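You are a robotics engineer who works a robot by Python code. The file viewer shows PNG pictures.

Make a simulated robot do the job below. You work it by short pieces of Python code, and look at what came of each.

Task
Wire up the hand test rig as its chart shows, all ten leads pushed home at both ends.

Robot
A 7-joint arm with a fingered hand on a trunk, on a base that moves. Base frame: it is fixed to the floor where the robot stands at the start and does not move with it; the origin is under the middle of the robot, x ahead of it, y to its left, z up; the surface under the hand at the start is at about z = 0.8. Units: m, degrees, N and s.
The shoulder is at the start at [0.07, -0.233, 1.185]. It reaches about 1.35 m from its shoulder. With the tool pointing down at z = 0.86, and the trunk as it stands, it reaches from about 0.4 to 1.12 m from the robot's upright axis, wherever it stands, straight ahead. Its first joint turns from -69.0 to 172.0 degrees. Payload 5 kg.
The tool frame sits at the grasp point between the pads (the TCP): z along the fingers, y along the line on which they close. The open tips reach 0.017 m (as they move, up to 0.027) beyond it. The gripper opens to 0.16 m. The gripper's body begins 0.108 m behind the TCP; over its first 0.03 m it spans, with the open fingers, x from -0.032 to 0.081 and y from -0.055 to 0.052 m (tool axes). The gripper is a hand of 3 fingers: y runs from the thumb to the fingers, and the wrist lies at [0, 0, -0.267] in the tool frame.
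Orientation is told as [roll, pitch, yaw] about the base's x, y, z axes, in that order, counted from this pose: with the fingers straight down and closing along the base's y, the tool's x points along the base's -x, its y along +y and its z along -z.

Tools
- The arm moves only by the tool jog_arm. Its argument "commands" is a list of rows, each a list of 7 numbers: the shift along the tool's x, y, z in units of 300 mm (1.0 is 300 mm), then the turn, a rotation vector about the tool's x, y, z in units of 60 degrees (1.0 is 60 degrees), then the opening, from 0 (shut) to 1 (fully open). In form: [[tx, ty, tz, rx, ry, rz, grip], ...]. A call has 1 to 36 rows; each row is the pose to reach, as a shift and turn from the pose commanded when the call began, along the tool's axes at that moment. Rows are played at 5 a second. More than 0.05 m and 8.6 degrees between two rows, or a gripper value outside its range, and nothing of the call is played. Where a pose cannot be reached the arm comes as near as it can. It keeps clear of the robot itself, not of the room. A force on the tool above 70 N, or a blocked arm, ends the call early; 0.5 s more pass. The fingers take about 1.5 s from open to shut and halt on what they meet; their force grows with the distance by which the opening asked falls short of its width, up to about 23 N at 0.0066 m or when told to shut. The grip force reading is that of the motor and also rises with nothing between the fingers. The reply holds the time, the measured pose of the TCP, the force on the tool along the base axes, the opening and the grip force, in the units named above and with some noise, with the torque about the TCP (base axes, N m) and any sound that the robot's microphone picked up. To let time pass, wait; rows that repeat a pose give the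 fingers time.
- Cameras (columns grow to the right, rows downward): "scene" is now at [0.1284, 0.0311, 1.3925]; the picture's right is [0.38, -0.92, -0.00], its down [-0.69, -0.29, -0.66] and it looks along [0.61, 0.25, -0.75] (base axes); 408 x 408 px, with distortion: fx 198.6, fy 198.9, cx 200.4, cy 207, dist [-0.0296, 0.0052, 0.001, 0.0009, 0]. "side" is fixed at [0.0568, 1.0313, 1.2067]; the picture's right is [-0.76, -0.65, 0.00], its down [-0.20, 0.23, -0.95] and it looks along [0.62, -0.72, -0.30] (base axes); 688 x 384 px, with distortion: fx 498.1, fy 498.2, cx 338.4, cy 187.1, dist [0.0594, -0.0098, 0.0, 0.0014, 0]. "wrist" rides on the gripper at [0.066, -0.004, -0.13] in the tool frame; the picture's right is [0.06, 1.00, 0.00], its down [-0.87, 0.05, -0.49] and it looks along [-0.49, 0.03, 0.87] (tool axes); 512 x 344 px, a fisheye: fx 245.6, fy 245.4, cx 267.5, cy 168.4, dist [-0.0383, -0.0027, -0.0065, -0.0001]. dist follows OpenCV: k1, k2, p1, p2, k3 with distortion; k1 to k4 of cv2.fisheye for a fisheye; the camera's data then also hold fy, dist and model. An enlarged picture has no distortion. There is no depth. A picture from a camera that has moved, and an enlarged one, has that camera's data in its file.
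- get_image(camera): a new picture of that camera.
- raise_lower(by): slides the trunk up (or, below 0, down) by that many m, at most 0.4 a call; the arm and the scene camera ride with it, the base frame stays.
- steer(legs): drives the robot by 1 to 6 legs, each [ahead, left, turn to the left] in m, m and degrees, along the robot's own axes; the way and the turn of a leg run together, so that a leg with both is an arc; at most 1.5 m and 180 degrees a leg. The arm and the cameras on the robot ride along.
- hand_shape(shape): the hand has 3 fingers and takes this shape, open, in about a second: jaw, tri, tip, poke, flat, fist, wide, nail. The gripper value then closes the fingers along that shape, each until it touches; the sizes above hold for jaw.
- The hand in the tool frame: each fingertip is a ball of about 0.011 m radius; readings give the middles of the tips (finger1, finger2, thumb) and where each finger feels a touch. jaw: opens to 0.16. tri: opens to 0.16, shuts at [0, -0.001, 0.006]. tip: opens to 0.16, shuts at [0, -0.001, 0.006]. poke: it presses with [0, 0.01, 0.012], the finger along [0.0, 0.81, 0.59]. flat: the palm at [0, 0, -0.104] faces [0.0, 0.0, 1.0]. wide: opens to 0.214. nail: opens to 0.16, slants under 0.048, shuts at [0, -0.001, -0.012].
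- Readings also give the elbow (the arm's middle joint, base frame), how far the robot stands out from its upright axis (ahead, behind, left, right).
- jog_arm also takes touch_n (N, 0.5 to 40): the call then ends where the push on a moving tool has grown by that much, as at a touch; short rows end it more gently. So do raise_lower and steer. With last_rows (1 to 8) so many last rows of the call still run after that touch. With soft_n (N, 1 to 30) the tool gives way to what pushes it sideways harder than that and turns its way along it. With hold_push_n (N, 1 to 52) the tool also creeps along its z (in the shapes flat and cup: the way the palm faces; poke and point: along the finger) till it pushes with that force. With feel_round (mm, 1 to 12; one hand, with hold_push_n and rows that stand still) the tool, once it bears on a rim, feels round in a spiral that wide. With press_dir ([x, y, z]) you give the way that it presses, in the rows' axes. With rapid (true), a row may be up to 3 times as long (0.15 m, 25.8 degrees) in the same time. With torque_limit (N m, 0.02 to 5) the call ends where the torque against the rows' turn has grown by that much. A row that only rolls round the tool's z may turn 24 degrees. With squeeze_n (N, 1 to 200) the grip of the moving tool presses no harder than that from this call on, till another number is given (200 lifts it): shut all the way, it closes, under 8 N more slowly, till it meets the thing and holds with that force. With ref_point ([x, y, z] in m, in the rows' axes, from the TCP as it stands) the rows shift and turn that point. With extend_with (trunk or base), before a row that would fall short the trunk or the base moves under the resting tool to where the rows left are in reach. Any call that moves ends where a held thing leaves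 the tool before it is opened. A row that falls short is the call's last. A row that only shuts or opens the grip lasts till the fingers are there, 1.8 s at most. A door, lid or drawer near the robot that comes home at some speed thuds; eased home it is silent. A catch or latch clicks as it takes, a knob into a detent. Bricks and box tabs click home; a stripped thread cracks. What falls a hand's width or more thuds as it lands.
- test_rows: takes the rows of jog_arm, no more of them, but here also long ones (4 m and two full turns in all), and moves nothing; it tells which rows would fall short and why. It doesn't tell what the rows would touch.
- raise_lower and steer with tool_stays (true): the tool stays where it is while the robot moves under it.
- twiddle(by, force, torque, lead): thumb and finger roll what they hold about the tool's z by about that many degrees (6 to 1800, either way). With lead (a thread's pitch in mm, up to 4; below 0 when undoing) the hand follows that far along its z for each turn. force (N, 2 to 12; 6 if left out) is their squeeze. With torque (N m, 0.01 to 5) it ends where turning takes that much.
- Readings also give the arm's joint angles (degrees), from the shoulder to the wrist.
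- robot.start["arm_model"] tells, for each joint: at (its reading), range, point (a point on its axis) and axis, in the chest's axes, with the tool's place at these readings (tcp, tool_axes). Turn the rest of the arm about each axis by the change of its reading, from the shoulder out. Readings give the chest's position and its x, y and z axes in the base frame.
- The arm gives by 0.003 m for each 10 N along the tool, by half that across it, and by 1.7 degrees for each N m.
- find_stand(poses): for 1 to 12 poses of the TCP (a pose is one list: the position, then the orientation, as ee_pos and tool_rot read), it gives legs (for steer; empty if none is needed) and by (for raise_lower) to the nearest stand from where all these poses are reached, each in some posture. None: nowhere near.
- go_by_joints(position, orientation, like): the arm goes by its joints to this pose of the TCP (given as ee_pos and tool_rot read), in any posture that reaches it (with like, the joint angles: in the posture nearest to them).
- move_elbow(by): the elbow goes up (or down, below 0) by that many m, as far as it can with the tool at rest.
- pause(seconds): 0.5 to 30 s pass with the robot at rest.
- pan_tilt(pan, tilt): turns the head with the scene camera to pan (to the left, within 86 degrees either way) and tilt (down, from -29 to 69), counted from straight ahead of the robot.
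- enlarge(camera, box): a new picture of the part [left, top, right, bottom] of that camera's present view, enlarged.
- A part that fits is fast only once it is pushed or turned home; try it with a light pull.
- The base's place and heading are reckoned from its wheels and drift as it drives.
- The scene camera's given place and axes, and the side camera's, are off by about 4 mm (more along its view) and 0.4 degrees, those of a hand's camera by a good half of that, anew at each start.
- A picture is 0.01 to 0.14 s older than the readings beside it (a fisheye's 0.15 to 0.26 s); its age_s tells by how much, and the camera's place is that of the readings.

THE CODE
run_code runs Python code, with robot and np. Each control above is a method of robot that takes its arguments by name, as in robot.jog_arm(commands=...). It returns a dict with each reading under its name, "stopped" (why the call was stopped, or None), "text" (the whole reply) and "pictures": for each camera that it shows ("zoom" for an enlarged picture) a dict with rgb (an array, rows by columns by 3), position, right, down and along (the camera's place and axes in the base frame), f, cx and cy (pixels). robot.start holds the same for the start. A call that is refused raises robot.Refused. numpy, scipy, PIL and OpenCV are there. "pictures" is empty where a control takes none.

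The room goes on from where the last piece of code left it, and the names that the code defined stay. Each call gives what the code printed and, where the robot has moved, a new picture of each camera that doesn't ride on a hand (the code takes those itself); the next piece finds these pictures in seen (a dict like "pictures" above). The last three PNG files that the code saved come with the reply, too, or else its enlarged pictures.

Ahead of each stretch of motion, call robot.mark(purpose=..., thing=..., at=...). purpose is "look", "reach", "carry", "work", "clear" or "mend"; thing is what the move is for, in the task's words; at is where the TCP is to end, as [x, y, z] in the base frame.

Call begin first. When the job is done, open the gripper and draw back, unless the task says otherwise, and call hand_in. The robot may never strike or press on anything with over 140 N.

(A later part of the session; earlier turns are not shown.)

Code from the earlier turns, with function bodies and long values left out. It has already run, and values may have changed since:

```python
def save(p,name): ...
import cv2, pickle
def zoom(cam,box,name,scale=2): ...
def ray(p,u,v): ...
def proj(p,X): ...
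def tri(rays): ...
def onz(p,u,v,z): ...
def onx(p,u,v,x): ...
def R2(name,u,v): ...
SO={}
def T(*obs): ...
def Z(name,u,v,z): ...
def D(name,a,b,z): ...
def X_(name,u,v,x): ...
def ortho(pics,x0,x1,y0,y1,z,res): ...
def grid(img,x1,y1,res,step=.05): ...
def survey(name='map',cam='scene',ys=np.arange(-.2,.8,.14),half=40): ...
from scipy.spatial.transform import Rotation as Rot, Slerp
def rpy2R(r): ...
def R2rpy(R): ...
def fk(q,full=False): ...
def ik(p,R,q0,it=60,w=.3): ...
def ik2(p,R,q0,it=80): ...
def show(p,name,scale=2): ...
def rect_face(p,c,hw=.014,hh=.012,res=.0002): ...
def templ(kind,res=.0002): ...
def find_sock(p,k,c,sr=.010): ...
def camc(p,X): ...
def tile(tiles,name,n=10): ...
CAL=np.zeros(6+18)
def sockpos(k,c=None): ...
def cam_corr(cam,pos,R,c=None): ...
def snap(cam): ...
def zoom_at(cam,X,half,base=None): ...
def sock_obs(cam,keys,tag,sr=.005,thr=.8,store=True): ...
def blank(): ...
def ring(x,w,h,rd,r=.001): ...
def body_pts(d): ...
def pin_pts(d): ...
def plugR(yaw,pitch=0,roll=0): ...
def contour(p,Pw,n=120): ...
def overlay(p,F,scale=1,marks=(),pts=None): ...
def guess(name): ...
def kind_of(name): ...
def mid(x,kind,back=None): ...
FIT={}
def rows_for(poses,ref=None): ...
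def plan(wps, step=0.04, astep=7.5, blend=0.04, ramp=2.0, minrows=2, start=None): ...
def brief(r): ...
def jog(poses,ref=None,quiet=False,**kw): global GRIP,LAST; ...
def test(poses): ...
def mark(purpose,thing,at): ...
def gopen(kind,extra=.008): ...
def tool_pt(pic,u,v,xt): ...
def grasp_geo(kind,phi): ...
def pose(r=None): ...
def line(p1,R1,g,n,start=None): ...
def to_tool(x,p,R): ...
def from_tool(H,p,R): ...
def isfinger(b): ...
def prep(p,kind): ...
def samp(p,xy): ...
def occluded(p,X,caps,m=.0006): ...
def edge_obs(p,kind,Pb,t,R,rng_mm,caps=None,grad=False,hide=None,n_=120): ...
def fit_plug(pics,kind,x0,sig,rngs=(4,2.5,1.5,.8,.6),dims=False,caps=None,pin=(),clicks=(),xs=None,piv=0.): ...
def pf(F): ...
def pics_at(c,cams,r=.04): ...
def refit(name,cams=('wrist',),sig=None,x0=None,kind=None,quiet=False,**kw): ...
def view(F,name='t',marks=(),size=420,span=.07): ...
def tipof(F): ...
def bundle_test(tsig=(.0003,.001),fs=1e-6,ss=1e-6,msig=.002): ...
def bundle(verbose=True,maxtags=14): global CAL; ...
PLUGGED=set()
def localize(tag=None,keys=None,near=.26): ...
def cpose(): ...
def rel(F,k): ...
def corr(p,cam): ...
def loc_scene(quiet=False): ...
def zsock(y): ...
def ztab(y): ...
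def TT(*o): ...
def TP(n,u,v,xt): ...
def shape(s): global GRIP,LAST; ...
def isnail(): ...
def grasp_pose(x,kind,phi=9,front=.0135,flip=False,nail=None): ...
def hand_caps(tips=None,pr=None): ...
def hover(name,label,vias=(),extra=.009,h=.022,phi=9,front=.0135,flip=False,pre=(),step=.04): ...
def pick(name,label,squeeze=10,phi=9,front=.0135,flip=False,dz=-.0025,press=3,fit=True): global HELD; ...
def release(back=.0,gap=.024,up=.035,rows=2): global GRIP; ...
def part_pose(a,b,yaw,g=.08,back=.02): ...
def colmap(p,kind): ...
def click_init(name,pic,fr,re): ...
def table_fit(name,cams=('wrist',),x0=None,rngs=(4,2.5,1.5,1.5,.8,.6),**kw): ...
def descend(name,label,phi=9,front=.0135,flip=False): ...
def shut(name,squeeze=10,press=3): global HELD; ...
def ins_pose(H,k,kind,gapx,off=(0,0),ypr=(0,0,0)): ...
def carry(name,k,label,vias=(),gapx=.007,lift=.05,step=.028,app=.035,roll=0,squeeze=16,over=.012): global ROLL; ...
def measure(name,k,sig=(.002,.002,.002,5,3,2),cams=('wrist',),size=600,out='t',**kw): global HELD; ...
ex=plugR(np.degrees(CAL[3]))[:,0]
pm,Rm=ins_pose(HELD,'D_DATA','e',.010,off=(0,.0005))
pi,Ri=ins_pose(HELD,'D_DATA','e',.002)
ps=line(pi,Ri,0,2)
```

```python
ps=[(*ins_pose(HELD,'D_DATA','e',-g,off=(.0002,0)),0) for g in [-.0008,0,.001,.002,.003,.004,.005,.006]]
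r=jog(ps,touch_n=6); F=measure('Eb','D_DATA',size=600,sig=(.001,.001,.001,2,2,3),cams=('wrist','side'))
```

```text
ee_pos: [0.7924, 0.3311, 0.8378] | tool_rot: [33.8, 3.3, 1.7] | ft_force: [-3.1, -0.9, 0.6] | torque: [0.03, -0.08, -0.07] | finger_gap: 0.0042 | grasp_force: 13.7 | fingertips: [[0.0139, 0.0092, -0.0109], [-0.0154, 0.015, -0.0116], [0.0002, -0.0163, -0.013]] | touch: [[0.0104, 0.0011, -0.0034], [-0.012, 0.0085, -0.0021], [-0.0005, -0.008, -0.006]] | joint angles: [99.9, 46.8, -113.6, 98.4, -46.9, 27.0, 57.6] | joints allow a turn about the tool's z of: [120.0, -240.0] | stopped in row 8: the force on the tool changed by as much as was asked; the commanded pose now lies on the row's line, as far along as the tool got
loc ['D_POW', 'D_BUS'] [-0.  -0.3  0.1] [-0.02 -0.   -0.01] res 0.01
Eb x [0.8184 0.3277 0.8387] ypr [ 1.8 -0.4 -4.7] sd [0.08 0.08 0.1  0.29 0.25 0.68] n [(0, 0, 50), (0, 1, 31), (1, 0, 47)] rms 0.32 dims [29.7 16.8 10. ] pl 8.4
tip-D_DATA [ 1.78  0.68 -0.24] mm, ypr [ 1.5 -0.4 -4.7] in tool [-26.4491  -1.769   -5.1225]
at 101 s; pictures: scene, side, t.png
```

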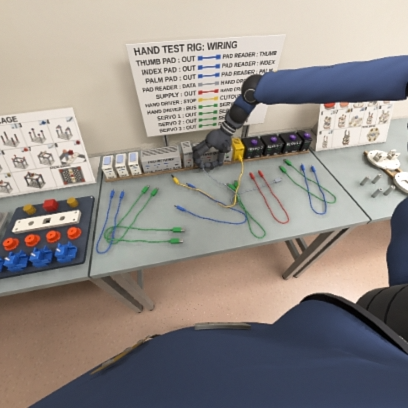

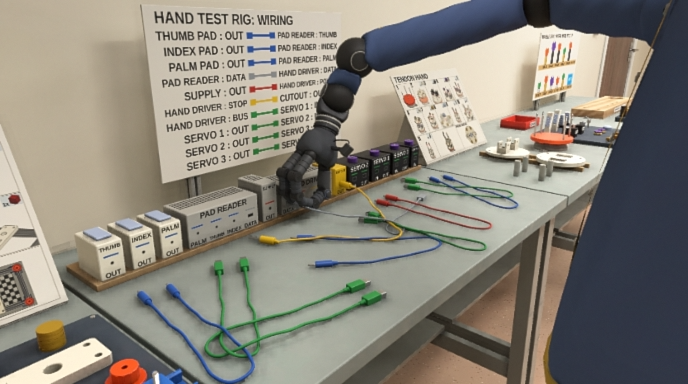

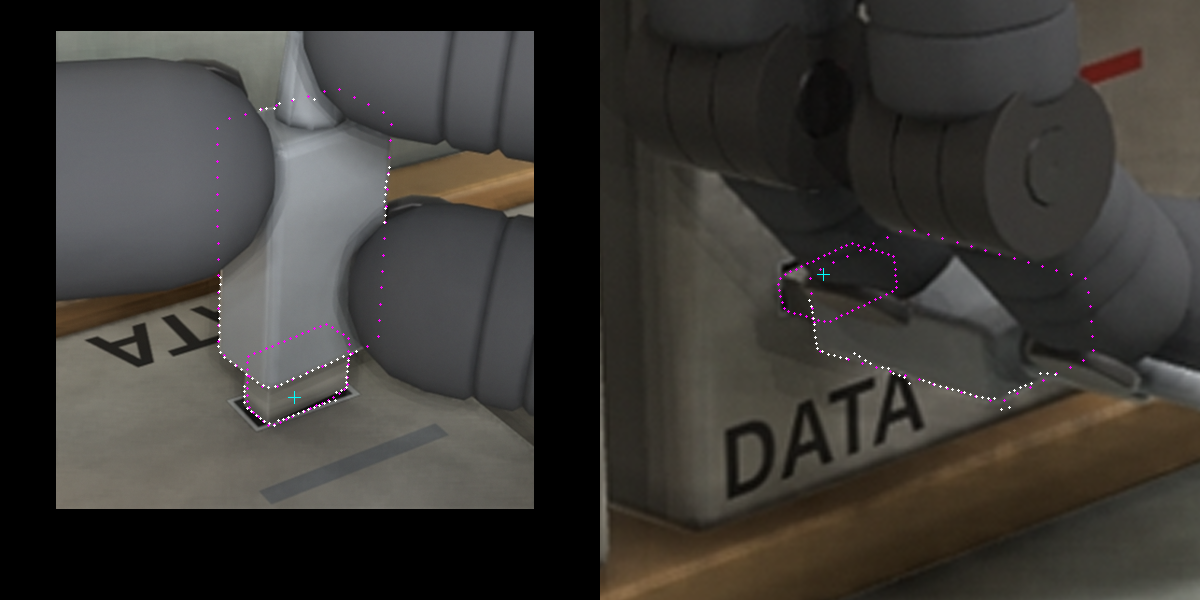

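```python
p,R=pose()
ps=[(p+ex*d,R,0) for d in [.002,.004,.006,.008,.0095,.011,.011,.011]]
r=jog(ps,touch_n=22); F=measure('Eb','D_DATA',size=600,sig=(.002,.001,.001,2,2,3),cams=('wrist','side'))
```

```text
ee_pos: [0.7972, 0.3312, 0.8375] | tool_rot: [33.7, 3.4, 1.8] | ft_force: [-17.3, -3.0, 4.2] | mean force: [-17.1, -3.02, 3.77] | torque: [0.08, -0.16, -0.11] | finger_gap: 0.0047 | grasp_force: 14.2 | fingertips: [[0.0153, 0.0092, -0.0099], [-0.0153, 0.016, -0.0108], [-0.0001, -0.0168, -0.0148]] | touch: [[0.0109, 0.0021, -0.0025], [-0.013, 0.0085, -0.0034], [0.0021, -0.0085, -0.0061]] | joint angles: [99.6, 46.2, -113.5, 97.1, -47.1, 27.7, 57.0] | joints allow a turn about the tool's z of: [120.0, -240.0]
loc ['D_POW', 'D_BUS'] [-0.1  0.1 -0.4] [0.01 0.02 0.  ] res 0.01
Eb x [0.8237 0.3277 0.8394] ypr [2.3 5.3 1.8] sd [0.11 0.13 0.16 0.43 0.45 0.98] n [(0, 0, 47), (0, 1, 4), (1, 0, 44)] rms 0.64 dims [29.7 16.9 10. ] pl 8.4
tip-D_DATA [7.02 0.78 1.32] mm, ypr [2.  5.3 1.8] in tool [-25.4358  -0.6849  -5.399 ]
at 103 s; pictures: scene, side, t.png
```

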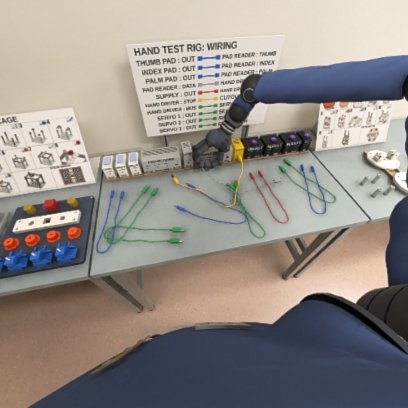

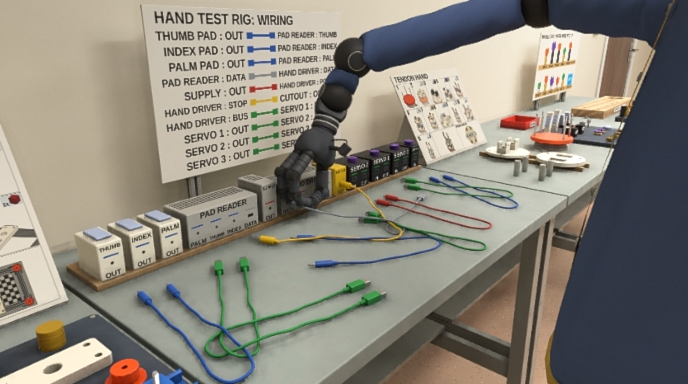

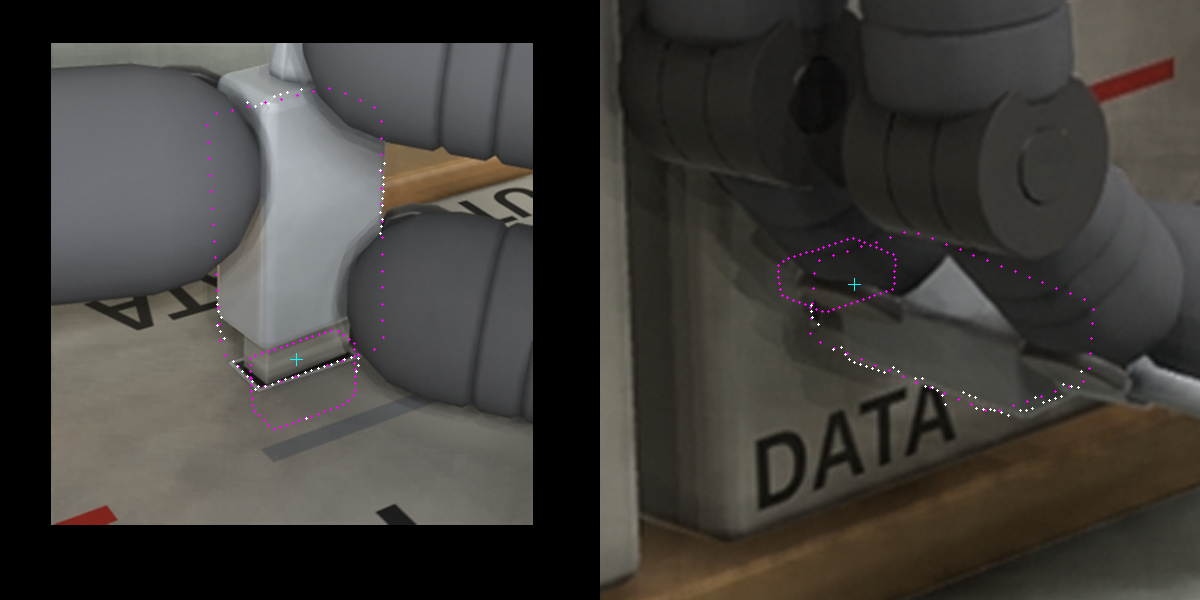

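```python
x0=F['x'].copy(); x0[:3]=SO['D_DATA']-ex*.0065; x0[3:]=[1,0,-2]
F=refit('Eb',('wrist','side'),x0=x0,sig=[.002,.001,.001,3,3,4],rngs=(1.5,1.5,1,.8,.6)); print(rel(F,'D_DATA')); view(F,size=600)
show(zoom_at('wrist',SO['D_DATA']-ex*.005,30),'a',2)
ps_=[zoom_at('side',SO['R_DATA'],32),zoom_at('scene',SO['R_DATA'],34)]
tile([cv2.resize(np.clip(rect_face(q,SO['R_DATA'],.012,.008,.0001)[0].astype(float)*2.5,0,255).astype(np.uint8),None,fx=2,fy=2) for q in ps_],'b')
```

```text
Eb x [0.8188 0.3272 0.8386] ypr [ 0.5  1.1 -6.5] sd [0.07 0.1  0.12 0.34 0.34 0.74] n [(0, 0, 51), (1, 0, 53)] rms 0.40 dims [29.7 16.8 10. ] pl 8.4
tip-D_DATA [ 2.2   0.05 -0.09] mm, ypr [ 0.3  1.1 -6.5]
at 103 s; pictures: t.png, a.png, b.png
```

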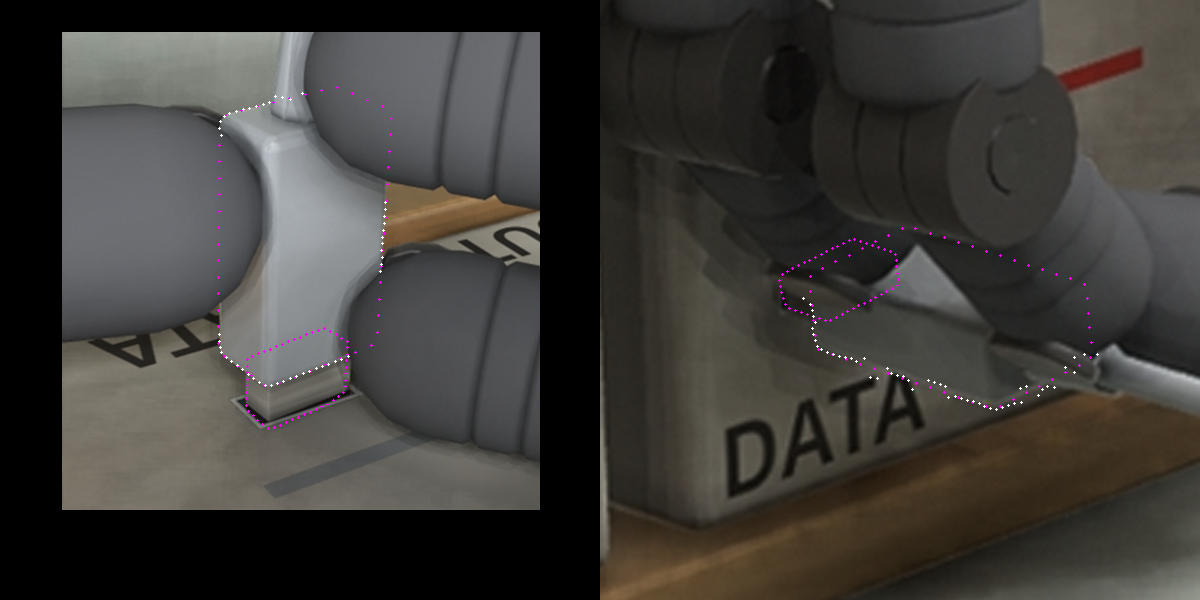

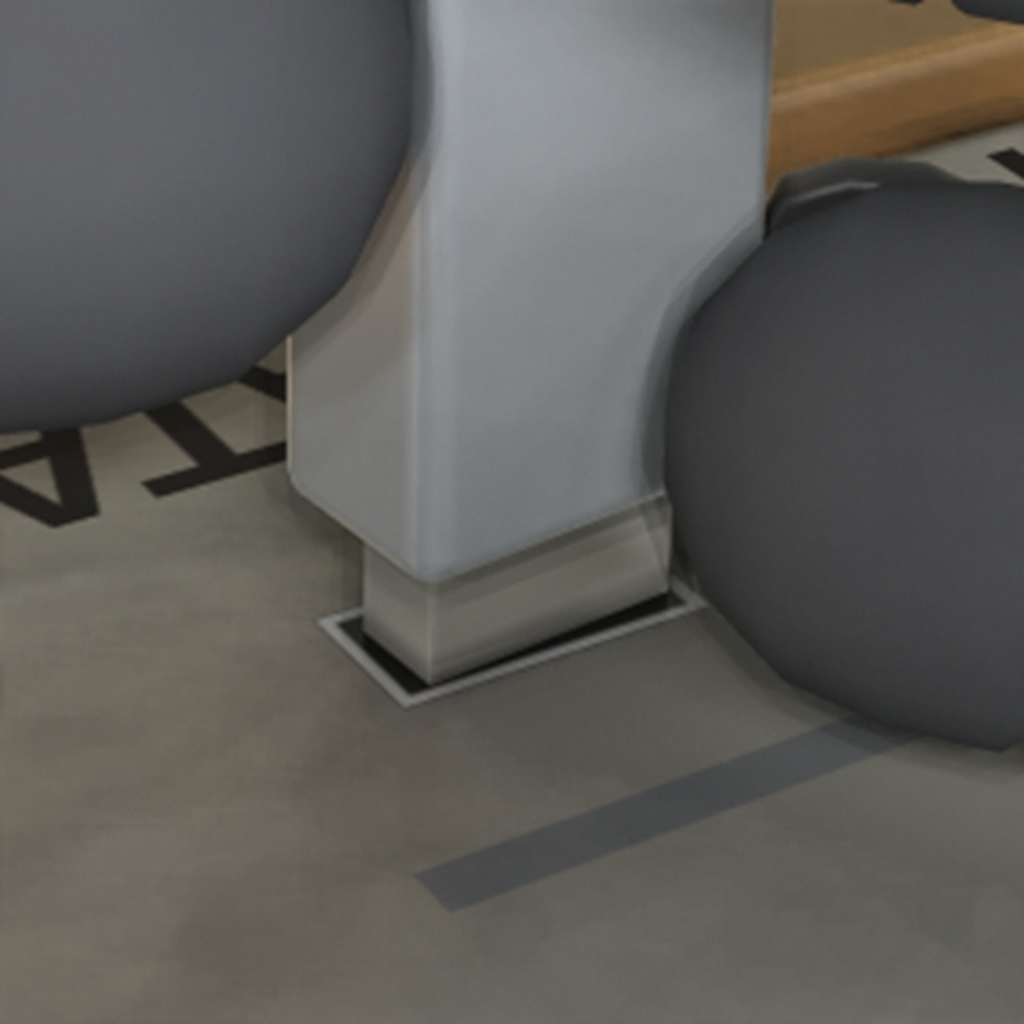

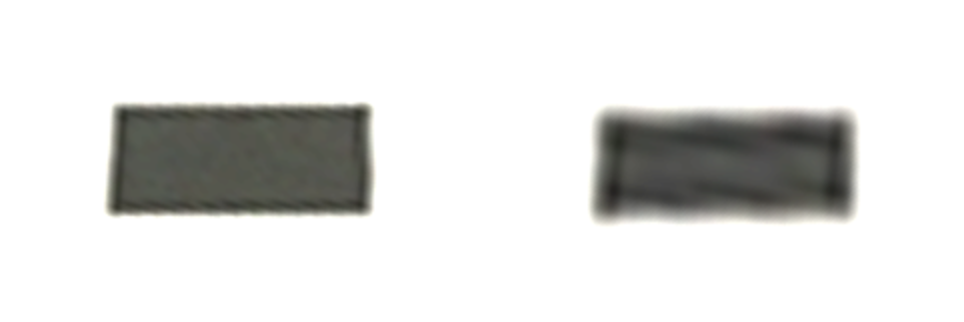

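```python
p,R=pose(); c=F['x'][:3]
def about(p,R,c,rv,d): 
    Q=Rot.from_rotvec(np.radians(rv)).as_matrix(); return c+Q@(p-c)+np.array(d),Q@R
ey=np.cross([0,0,1],ex)
ps=[(*about(p,R,c,ex*a+ey*b,-ex*d+[0,.0003,-.0004]),0) for a,b,d in [(1,0,.002),(3.5,0,.0035),(6,0,.0035),(7.5,0,.0035),(7.5,0,.003)]]
r=jog(ps)
F=refit('Eb',('wrist','side'),x0=np.r_[F['x'][:3],.5,1,-1],sig=[.002,.001,.001,3,3,4],rngs=(1.5,1.5,1,.8,.6),quiet=True); localize(near=.3)
F=refit('Eb',('wrist','side'),sig=[.002,.001,.001,3,3,4],rngs=(1.5,1.5,1,.8,.6)); print(rel(F,'D_DATA')); show(zoom_at('wrist',SO['D_DATA']-ex*.005,30),'a',1.5); show(zoom_at('side',SO['D_POW']-[.02,0,-.02],(57,32)),'c',1.5);
```

```text
ee_pos: [0.7977, 0.3315, 0.8377] | tool_rot: [41.1, 2.8, 2.1] | ft_force: [-4.5, -2.1, 0.7] | torque: [0.01, -0.07, -0.04] | finger_gap: 0.005 | grasp_force: 14.1 | fingertips: [[0.0153, 0.0092, -0.0099], [-0.0153, 0.016, -0.0108], [-0.0001, -0.0168, -0.0148]] | touch: [[0.0114, 0.0019, -0.0026], [-0.0126, 0.0089, -0.0026], [0.0022, -0.0077, -0.0065]] | joint angles: [96.5, 49.2, -111.3, 96.7, -42.4, 31.0, 55.6] | joints allow a turn about the tool's z of: [120.0, -240.0]
loc ['D_POW', 'D_BUS'] [ 0.5 -0.8  1.6] [-0.36 -0.05  0.24] res 0.19
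Eb x [0.8195 0.3275 0.839 ] ypr [0.2 1.9 0.2] sd [0.07 0.1  0.1  0.36 0.32 0.72] n [(0, 0, 48), (1, 0, 57)] rms 0.31 dims [29.7 16.8 10. ] pl 8.4
tip-D_DATA [2.82 0.31 0.34] mm, ypr [-0.   1.9  0.2]
at 104 s; pictures: scene, side, a.png, c.png
```

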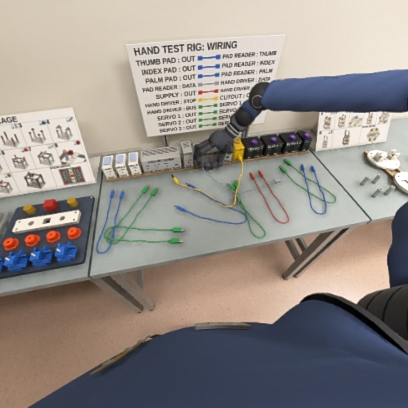

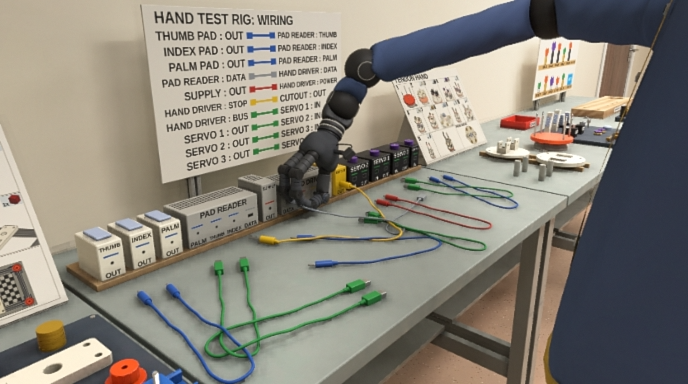

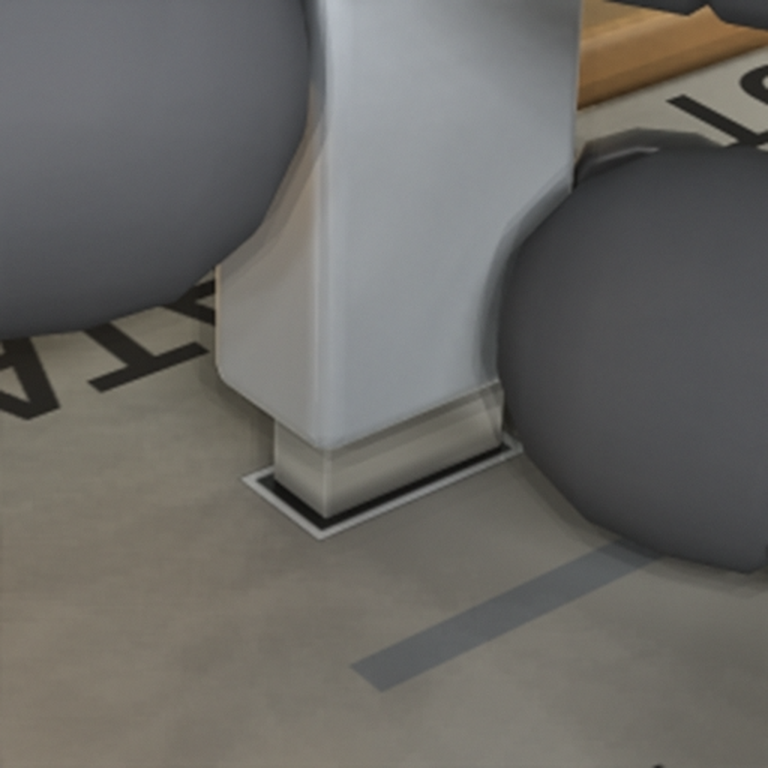

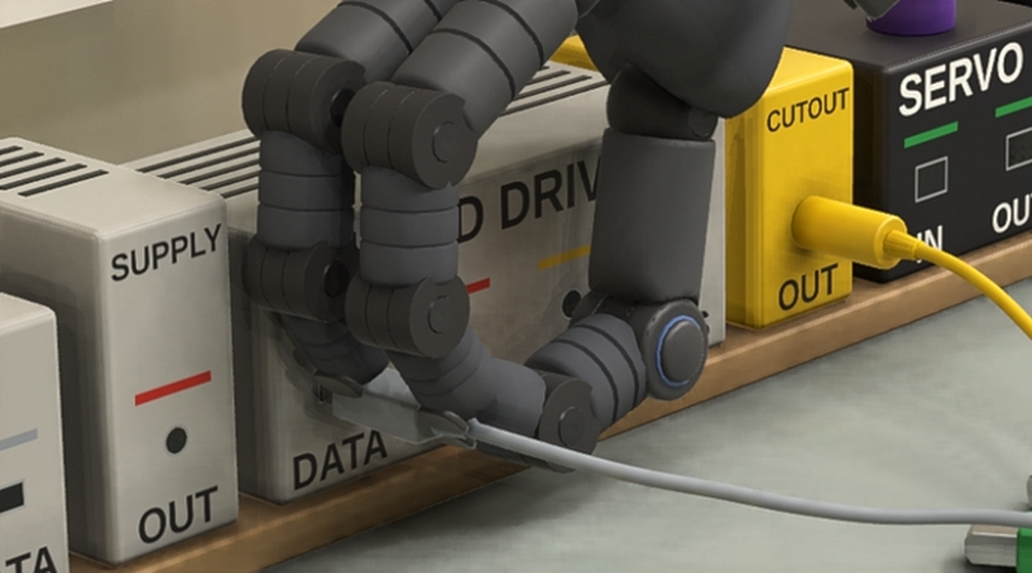

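```python
p,R=pose()
ps=[(p+ex*d,R,0) for d in [.0015,.003,.0045,.006,.007,.008,.008]]
r=jog(ps,touch_n=15); localize(near=.3); p2,R2_=pose(); print('moved',(p2-p)*1e3)
x0=F['x'].copy(); x0[:3]+=ex*(p2-p)@ex*ex if False else ex*((p2-p)@ex)*.8
F=refit('Eb',('wrist','side'),x0=x0,sig=[.002,.001,.001,3,3,4],rngs=(1.5,1.5,1,.8,.6)); print(rel(F,'D_DATA')); show(zoom_at('wrist',SO['D_DATA']-ex*.008,40),'a',1.5); view(F)
```

```text
ee_pos: [0.8002, 0.3316, 0.8363] | tool_rot: [41.1, 2.1, 2.5] | ft_force: [-3.4, -2.6, 1.1] | torque: [0.01, -0.27, 0.03] | finger_gap: 0.0051 | grasp_force: 14.1 | fingertips: [[0.0153, 0.0092, -0.0099], [-0.0148, 0.0147, -0.0106], [-0.0001, -0.0168, -0.0148]] | touch: [[0.0115, 0.0014, -0.0017], [-0.0118, 0.0091, -0.0015], [0.0024, -0.009, -0.0061]] | joint angles: [96.3, 49.2, -111.2, 96.5, -42.2, 30.8, 54.6] | joints allow a turn about the tool's z of: [120.0, -240.0] | stopped in row 7: the force on the tool changed by as much as was asked; the commanded pose now lies on the row's line, as far along as the tool got
loc ['R_TH', 'D_POW', 'D_BUS'] [-0.7 -0.5 -0. ] [-0.    0.02  0.04] res 0.03
moved [ 3.0825  0.3837 -1.2399]
Eb x [0.8222 0.3274 0.8385] ypr [ 0.6  2.2 -0.4] sd [0.08 0.11 0.11 0.39 0.32 0.82] n [(0, 0, 45), (1, 0, 57)] rms 0.33 dims [29.7 16.8 10. ] pl 8.4
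tip-D_DATA [ 5.52  0.18 -0.1 ] mm, ypr [ 0.3  2.2 -0.4]
at 106 s; pictures: scene, side, a.png, t.png
```

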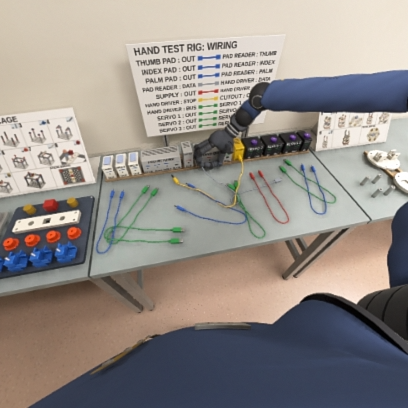

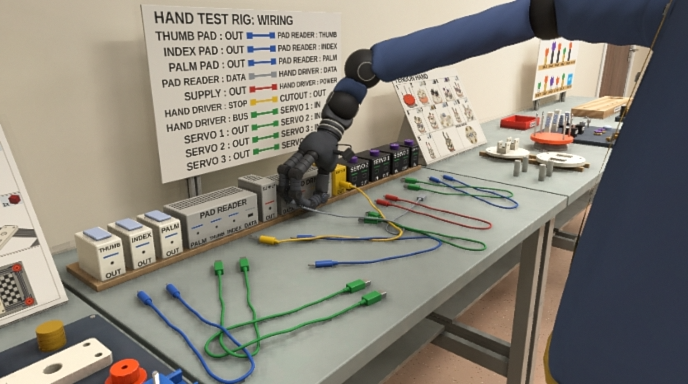

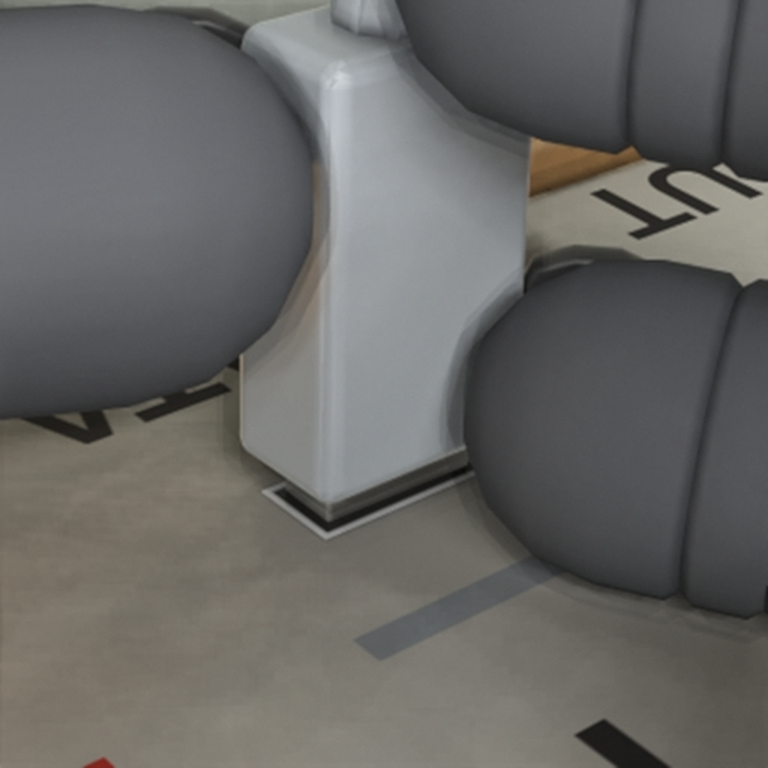

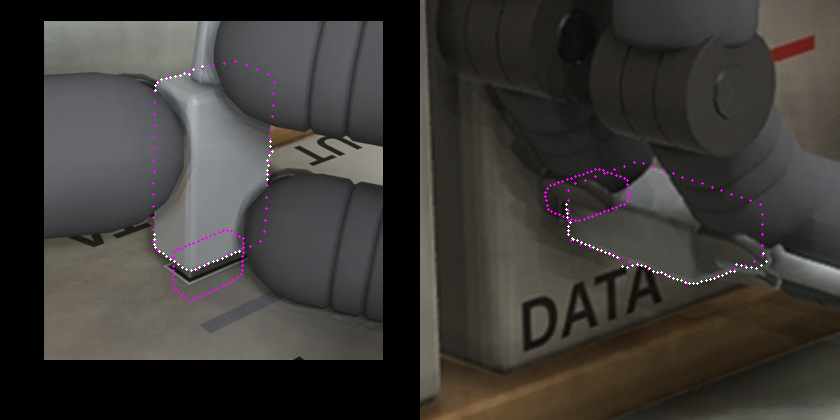

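```python
def socket_grip(x,kind,phi=7,front=.014,roll=0,zt=None):
    # tool pose for gripping a plug that sits in a socket, at its middle height
    dy,a=grasp_geo(kind,phi); c=mid(x,kind,front+a/2); R=plugR(np.degrees(CAL[3]),0,roll)@rpy2R([0,0,phi])
    return c-R@[-.0075,-.001,(-.012 if isnail() else .0058) if zt is None else zt],R
p,R=pose(); g=.025/.16; xs=F['x'].copy(); xs[4]=0
pg,Rg=socket_grip(xs,'e',phi=6,front=.0135); pg[2]-=.001
mark('mend','grey lead, first plug',pg)
pre=[(p-ex*.001,R,g*.6),(p-ex*.003,R,g),(p-ex*.004,R,g)]; GRIP=g
ps=pre+plan([(pg-ex*.002,Rg,g)],start=pre[-1][:2],astep=7); ps.append(ps[-1]); r=jog(ps); localize(near=.3)
F=refit('Eb',('wrist','side'),x0=xs,sig=[.002,.001,.002,3,6,4],rngs=(2,1.5,1.5,1,.8,.6)); print(rel(F,'D_DATA'),to_tool(F['x'],*pose())[0]*1e3); view(F,size=600)
```

```text
ee_pos: [0.7941, 0.3283, 0.8255] | tool_rot: [0.0, 0.4, 6.1] | ft_force: [0.1, -0.5, -0.5] | torque: [0.01, 0.02, 0.01] | finger_gap: 0.0248 | grasp_force: 0.1 | fingertips: [[0.0145, 0.0234, -0.0125], [-0.0149, 0.0225, -0.0111], [0.0004, -0.0251, -0.0128]] | joint angles: [108.1, 29.8, -121.5, 99.3, -65.9, 11.9, 61.9] | joints allow a turn about the tool's z of: [110.0, -240.0]
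loc ['PA', 'R_PA'] [-0.5 -0.4 -1.1] [-0.08  0.05  0.04] res 0.07
Eb x [0.8229 0.3279 0.8387] ypr [ 1.9  2.7 -1.4] sd [0.08 0.04 0.12 0.12 0.4  0.36] n [(0, 0, 110), (1, 0, 43)] rms 0.29 dims [29.7 16.9 10. ] pl 8.4
tip-D_DATA [6.2  0.93 0.2 ] mm, ypr [ 1.6  2.7 -1.4] [-27.9843  -3.8442 -13.3233]
at 108 s; pictures: scene, side, t.png
```

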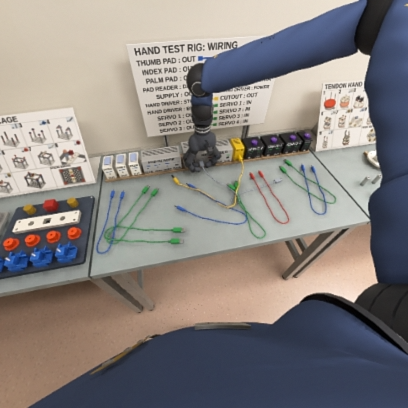

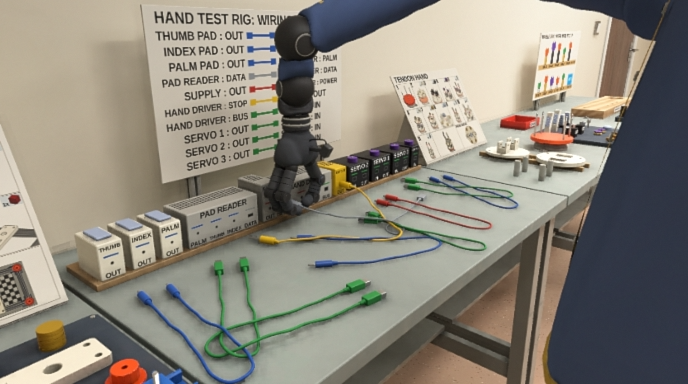

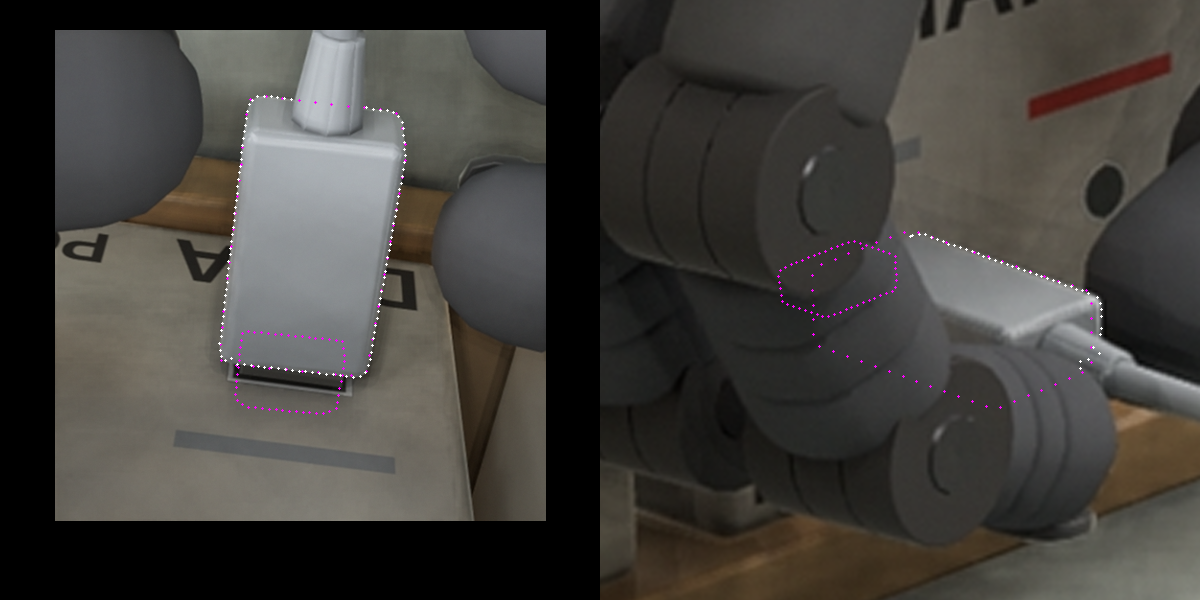

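```python
p,R=pose(); mark('work','grey lead, first plug, into HAND DRIVER DATA',p+ex*.005)
r=jog([(p+ex*.002,R,GRIP*.9),(p+ex*.002,R,0),(p+ex*.002,R,0),(p+ex*.002,R,0)],squeeze_n=14); p,R=pose()
r=jog([(p+ex*d,R,0) for d in [.002,.004,.0055,.007,.008,.008]],touch_n=22); localize(near=.3)
x0=F['x'].copy(); x0[:3]+=ex*.002; x0[3:]=0
F=refit('Eb',('wrist','side'),x0=x0,sig=[.002,.001,.002,3,3,4],rngs=(1.5,1.5,1,.8,.6)); print(rel(F,'D_DATA'),to_tool(F['x'],*pose())[0]*1e3); view(F,size=600)
```

```text
ee_pos: [0.7956, 0.3299, 0.825] | tool_rot: [0.0, 0.4, 6.1] | ft_force: [-0.6, -0.1, 0.9] | mean force: [0.03, 0.05, 0.25] | torque: [-0.02, -0.01, 0.01] | finger_gap: 0.0082 | grasp_force: 10.5 | fingertips: [[0.0152, 0.0098, -0.0125], [-0.0145, 0.0143, -0.0118], [-0.0003, -0.0196, -0.0128]] | touch: [[0.0118, 0.0014, -0.0123], [-0.0156, 0.0058, -0.0126], [-0.0004, -0.0104, -0.0133]] | joint angles: [108.0, 29.7, -121.5, 99.1, -65.9, 11.9, 61.7] | joints allow a turn about the tool's z of: [110.0, -240.0]
  ee_pos: [0.7986, 0.3292, 0.8259] | tool_rot: [-0.1, 0.3, 6.2] | ft_force: [-14.9, 0.9, 1.1] | torque: [0.0, -0.22, 0.01] | finger_gap: 0.0068 | grasp_force: 14.0 | fingertips: [[0.0152, 0.0098, -0.0125], [-0.0154, 0.0134, -0.0108], [0.0, -0.0191, -0.0134]] | touch: [[0.0125, 0.0017, -0.0122], [-0.0157, 0.0061, -0.0118], [0.0, -0.0095, -0.0132]] | joint angles: [107.8, 29.5, -121.5, 98.3, -66.0, 12.1, 61.1] | joints allow a turn about the tool's z of: [110.0, -240.0] | heard: snap
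loc ['PA', 'R_PA', 'R_TH', 'D_BUS'] [-0.2  0.5 -1.1] [ 0.13  0.04 -0.03] res 0.05
Eb x [0.8243 0.3269 0.8384] ypr [ 3.7  1.8 -2.1] sd [0.21 0.04 0.23 0.17 0.77 0.51] n [(0, 0, 64), (1, 0, 3)] rms 0.24 dims [29.7 16.9 10. ] pl 8.4
tip-D_DATA [ 7.65  0.19 -0.24] mm, ypr [ 3.4  1.8 -2.1] [-25.4092  -4.4497 -14.1448]
at 112 s; pictures: scene, side, t.png
```

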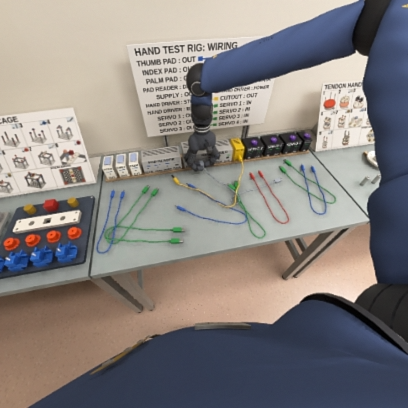

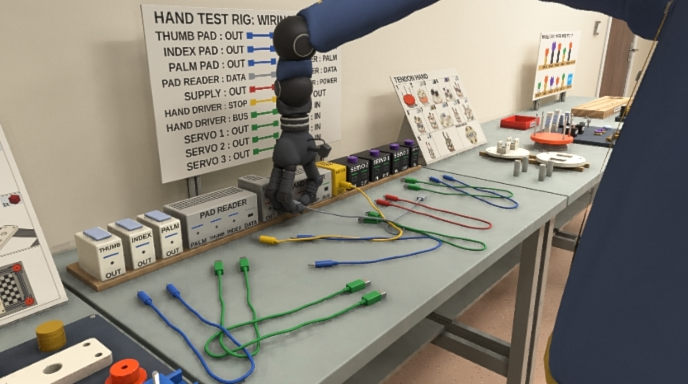

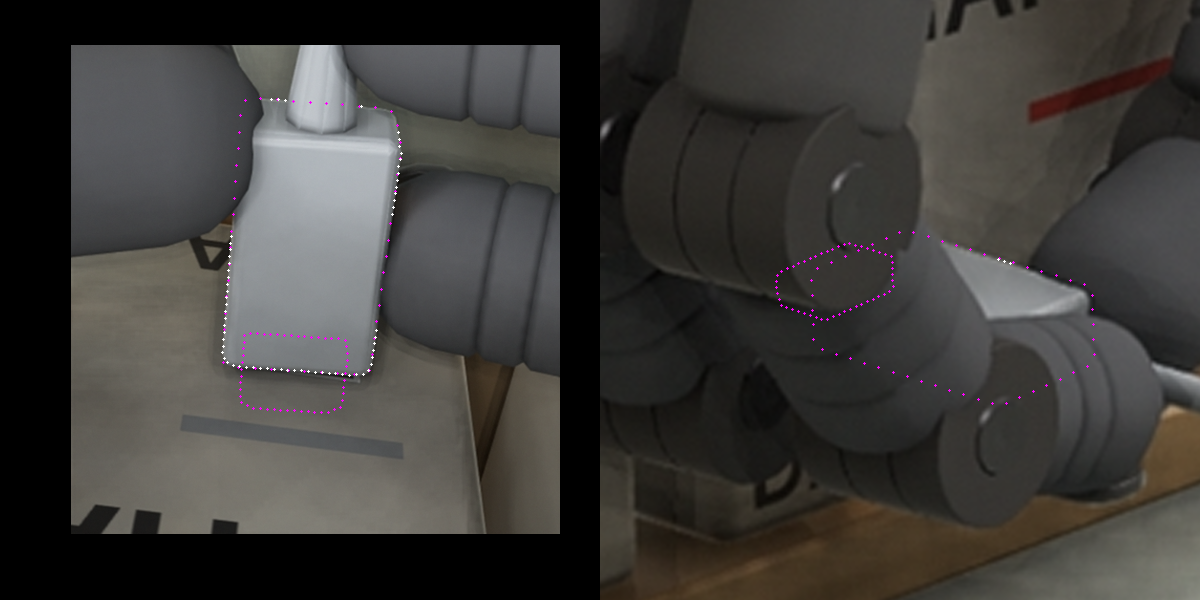

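```python
PLUGGED.add('D_DATA'); loc_scene(); MAP=survey(ys=np.arange(-.15,.8,.14)); show(zoom_at('side',[.67,.13,.81],(62,35)),'b',2);
```

```text
scene loc 15 [ 0.  -0.2 -0. ] [ 0.01 -0.    0.01] res 0.23
at 112 s; pictures: map.png, b.png
```

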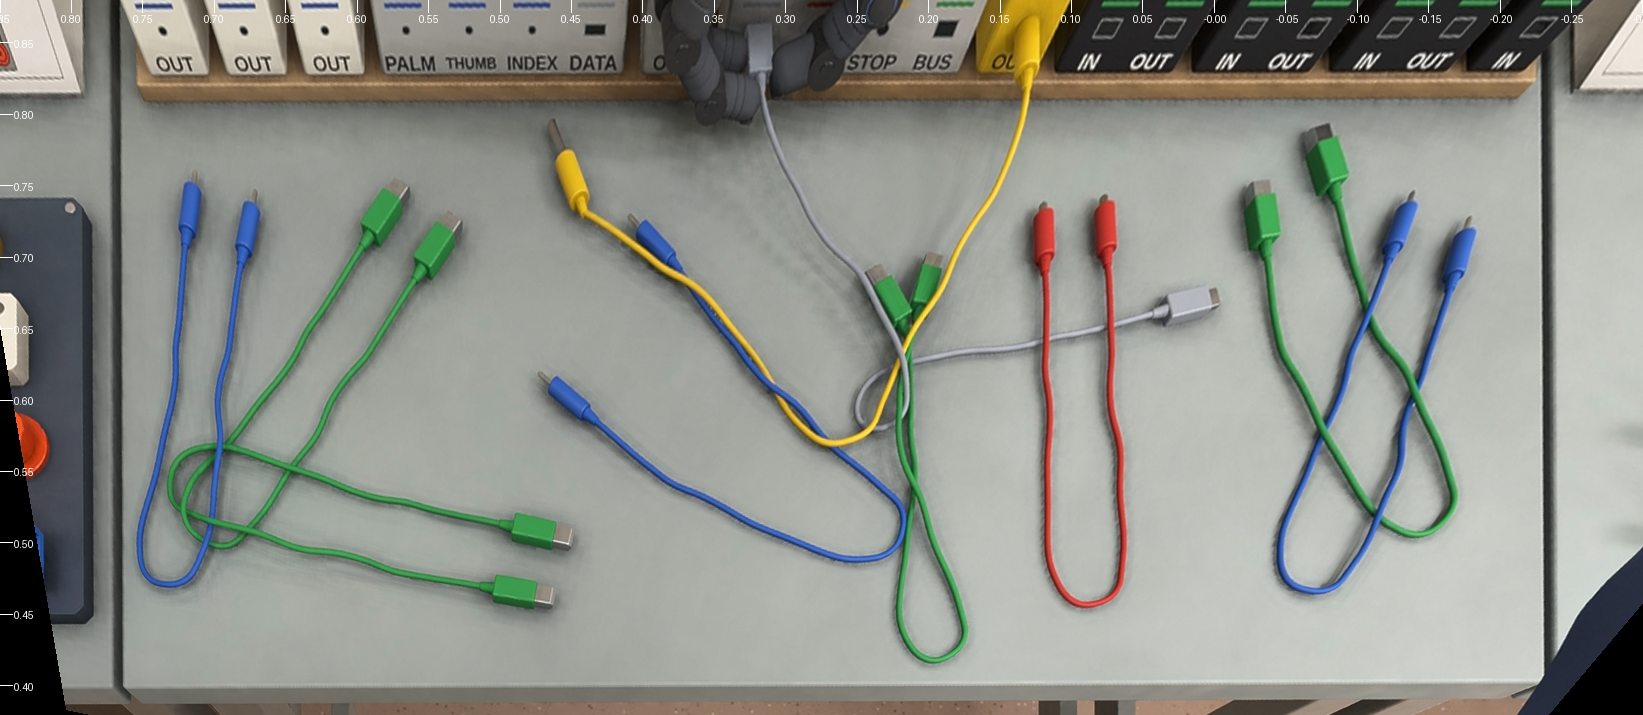

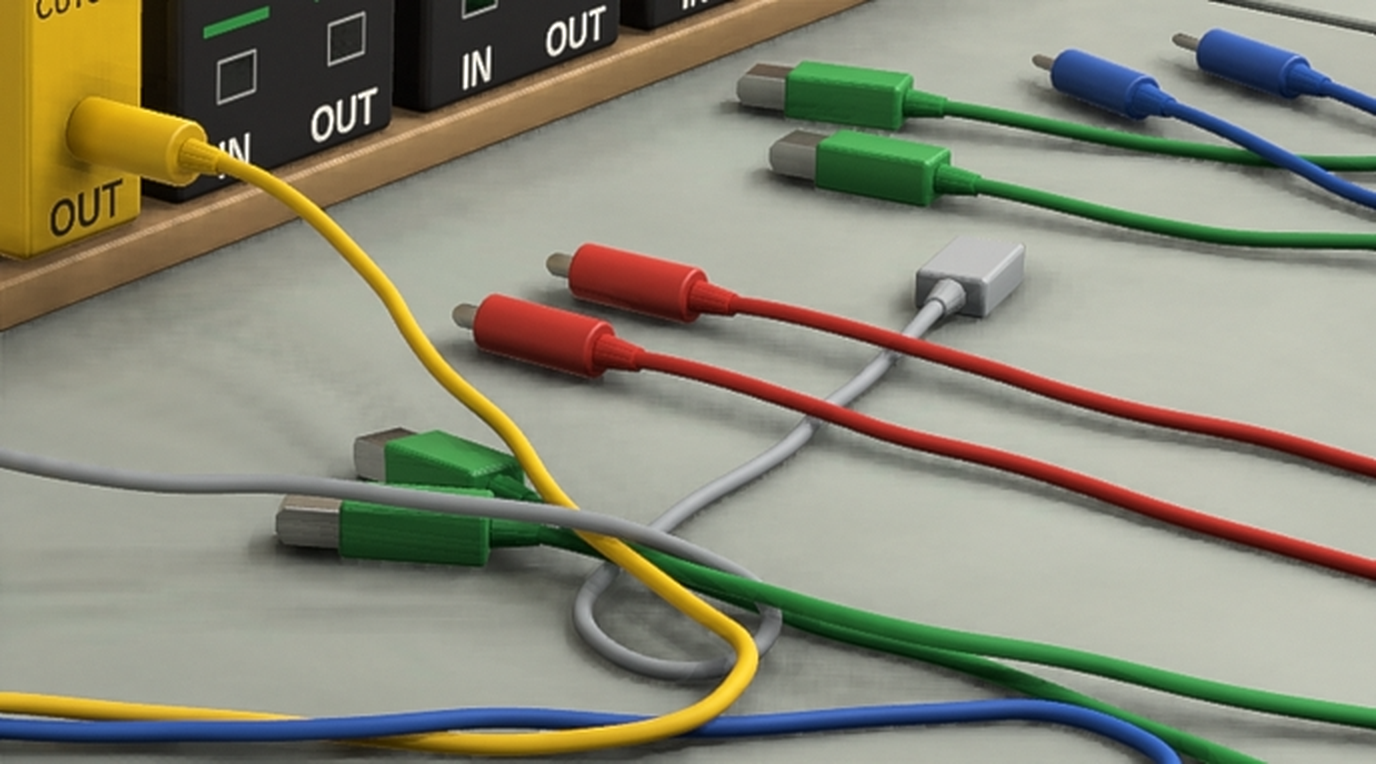

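```python
lib16=r'''
def run(ps,marks,**kw):
    # play a long list of poses in calls of at most 36 rows; marks: {row index:(purpose,thing,at)}
    cuts=sorted(set(marks)|{0,len(ps)}); ref=pose(); r=None
    for a,b in zip(cuts,cuts[1:]):
        if a in marks: mark(*marks[a])
        for i in range(a,b,36):
            seg=ps[i:min(b,i+36)]; r=jog(seg,ref=ref,quiet=True,**kw); ref=seg[-1][:2]
            odd=[l for l in r['text'].split('\n') if 'reach' in l or 'heard' in l or 'stopped' in l]
            if odd: print('!!',odd,r['ft_force'])
            if r['stopped']: raise Exception('stopped: '+str(r['stopped']))
    print('at',r['ee_pos'],r['tool_rot'],r['ft_force'],r['joint angles'],r['fingertips']); return r
def leave(back=.004,gap=.024):
    global GRIP
    p,R=pose(); g=gap/.16; GRIP=g; p1=p-ex*back
    return [(p-ex*back*.7,R,g*.7),(p1,R,g),(p1,R,g)],p1,R
def chain(ps,wps,**kw):
    global GRIP
    g0=GRIP
    if ps: GRIP=ps[-1][2]
    out=plan(wps,start=ps[-1][:2] if ps else None,**kw); GRIP=g0; return ps+out
def hover_wps(name,extra=.010,h=.022,**kw):
    pg,Rg,gap=grasp_pose(FIT[name]['x'],kind_of(name),**kw); g=(gap+extra)/.16
    return [(pg+[0,0,h+.02],Rg,g),(pg+[0,0,h],Rg,g)],pg
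'''
exec(lib16)
for n in ['Ra','Rb']: table_fit(n,('scene','side'))
g0=.09; pp,Rp=part_pose('Ra','Rb',-20,g=g0,back=.02); d=np.array([0,-1.,0]); sw=.035
g1=g0+.02; pq=pp+d*sw+Rp[:,1]*.01
x=FIT['Rb']['x'].copy(); x[:3]+=d*.030; x[3]-=12; FIT['Rb']['x']=x
ps,p1,R1=leave(); n1=len(ps)
ps=chain(ps,[(p1+[-.01,0,.05],R1,GRIP),(pp+[0,0,.06],Rp,g0/.16),(pp+[0,0,.015],Rp,g0/.16)])
ps=chain(ps,[(pp,Rp,g0/.16),(pq,Rp,g1/.16)],step=.011,blend=.004,ramp=1.5); n2=len(ps)
W,pg=hover_wps('Rb'); ps=chain(ps,[(pq+[0,.002,.04],Rp,g1/.16)]+W,step=.03); ps.append(ps[-1]); print(len(ps),pp,pq)
r=run(ps,{0:('clear','grey lead, first plug',p1+[-.01,0,.05]),n1+3:('work','red lead: part its two plugs',pq),n2:('reach','red lead, first plug',pg)})
localize(near=.35); show(snap('wrist'),'a',2); show(zoom_at('side',SO['D_DATA'],(57,32)),'b',1);
```

```text
Ra x [0.734  0.1173 0.8051] ypr [1.5 0.  0. ] sd [0.14 0.13 0.09 0.37 0.1  0.2 ] n [(0, 0, 111), (1, 0, 111)] rms 0.33 dims [30.2 12.9 12.9] pl 8.9
Rb x [0.7394 0.0741 0.8048] ypr [ 3.2  0.1 -0. ] sd [0.14 0.14 0.09 0.38 0.1  0.2 ] n [(0, 0, 112), (1, 0, 111)] rms 0.23 dims [30.2 12.9 12.9] pl 8.9
29 [0.7362 0.1484 0.8195] [0.7396 0.1228 0.8195]
at [0.717, 0.0477, 0.822] [-0.2, 0.0, -0.3] [-0.8, -0.7, -0.3] [114.7, 55.9, -129.1, 106.4, -69.1, 7.6, 47.8] [[0.0154, 0.0199, -0.0127], [-0.0144, 0.0207, -0.0125], [-0.0004, -0.0236, -0.013]]
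loc ['SUP', 'S2I', 'S2O', 'S1I', 'S4I'] [-0.1 -0.3 -0.4] [0.04 0.03 0.09] res 0.14
at 119 s; pictures: scene, side, a.png, b.png
```

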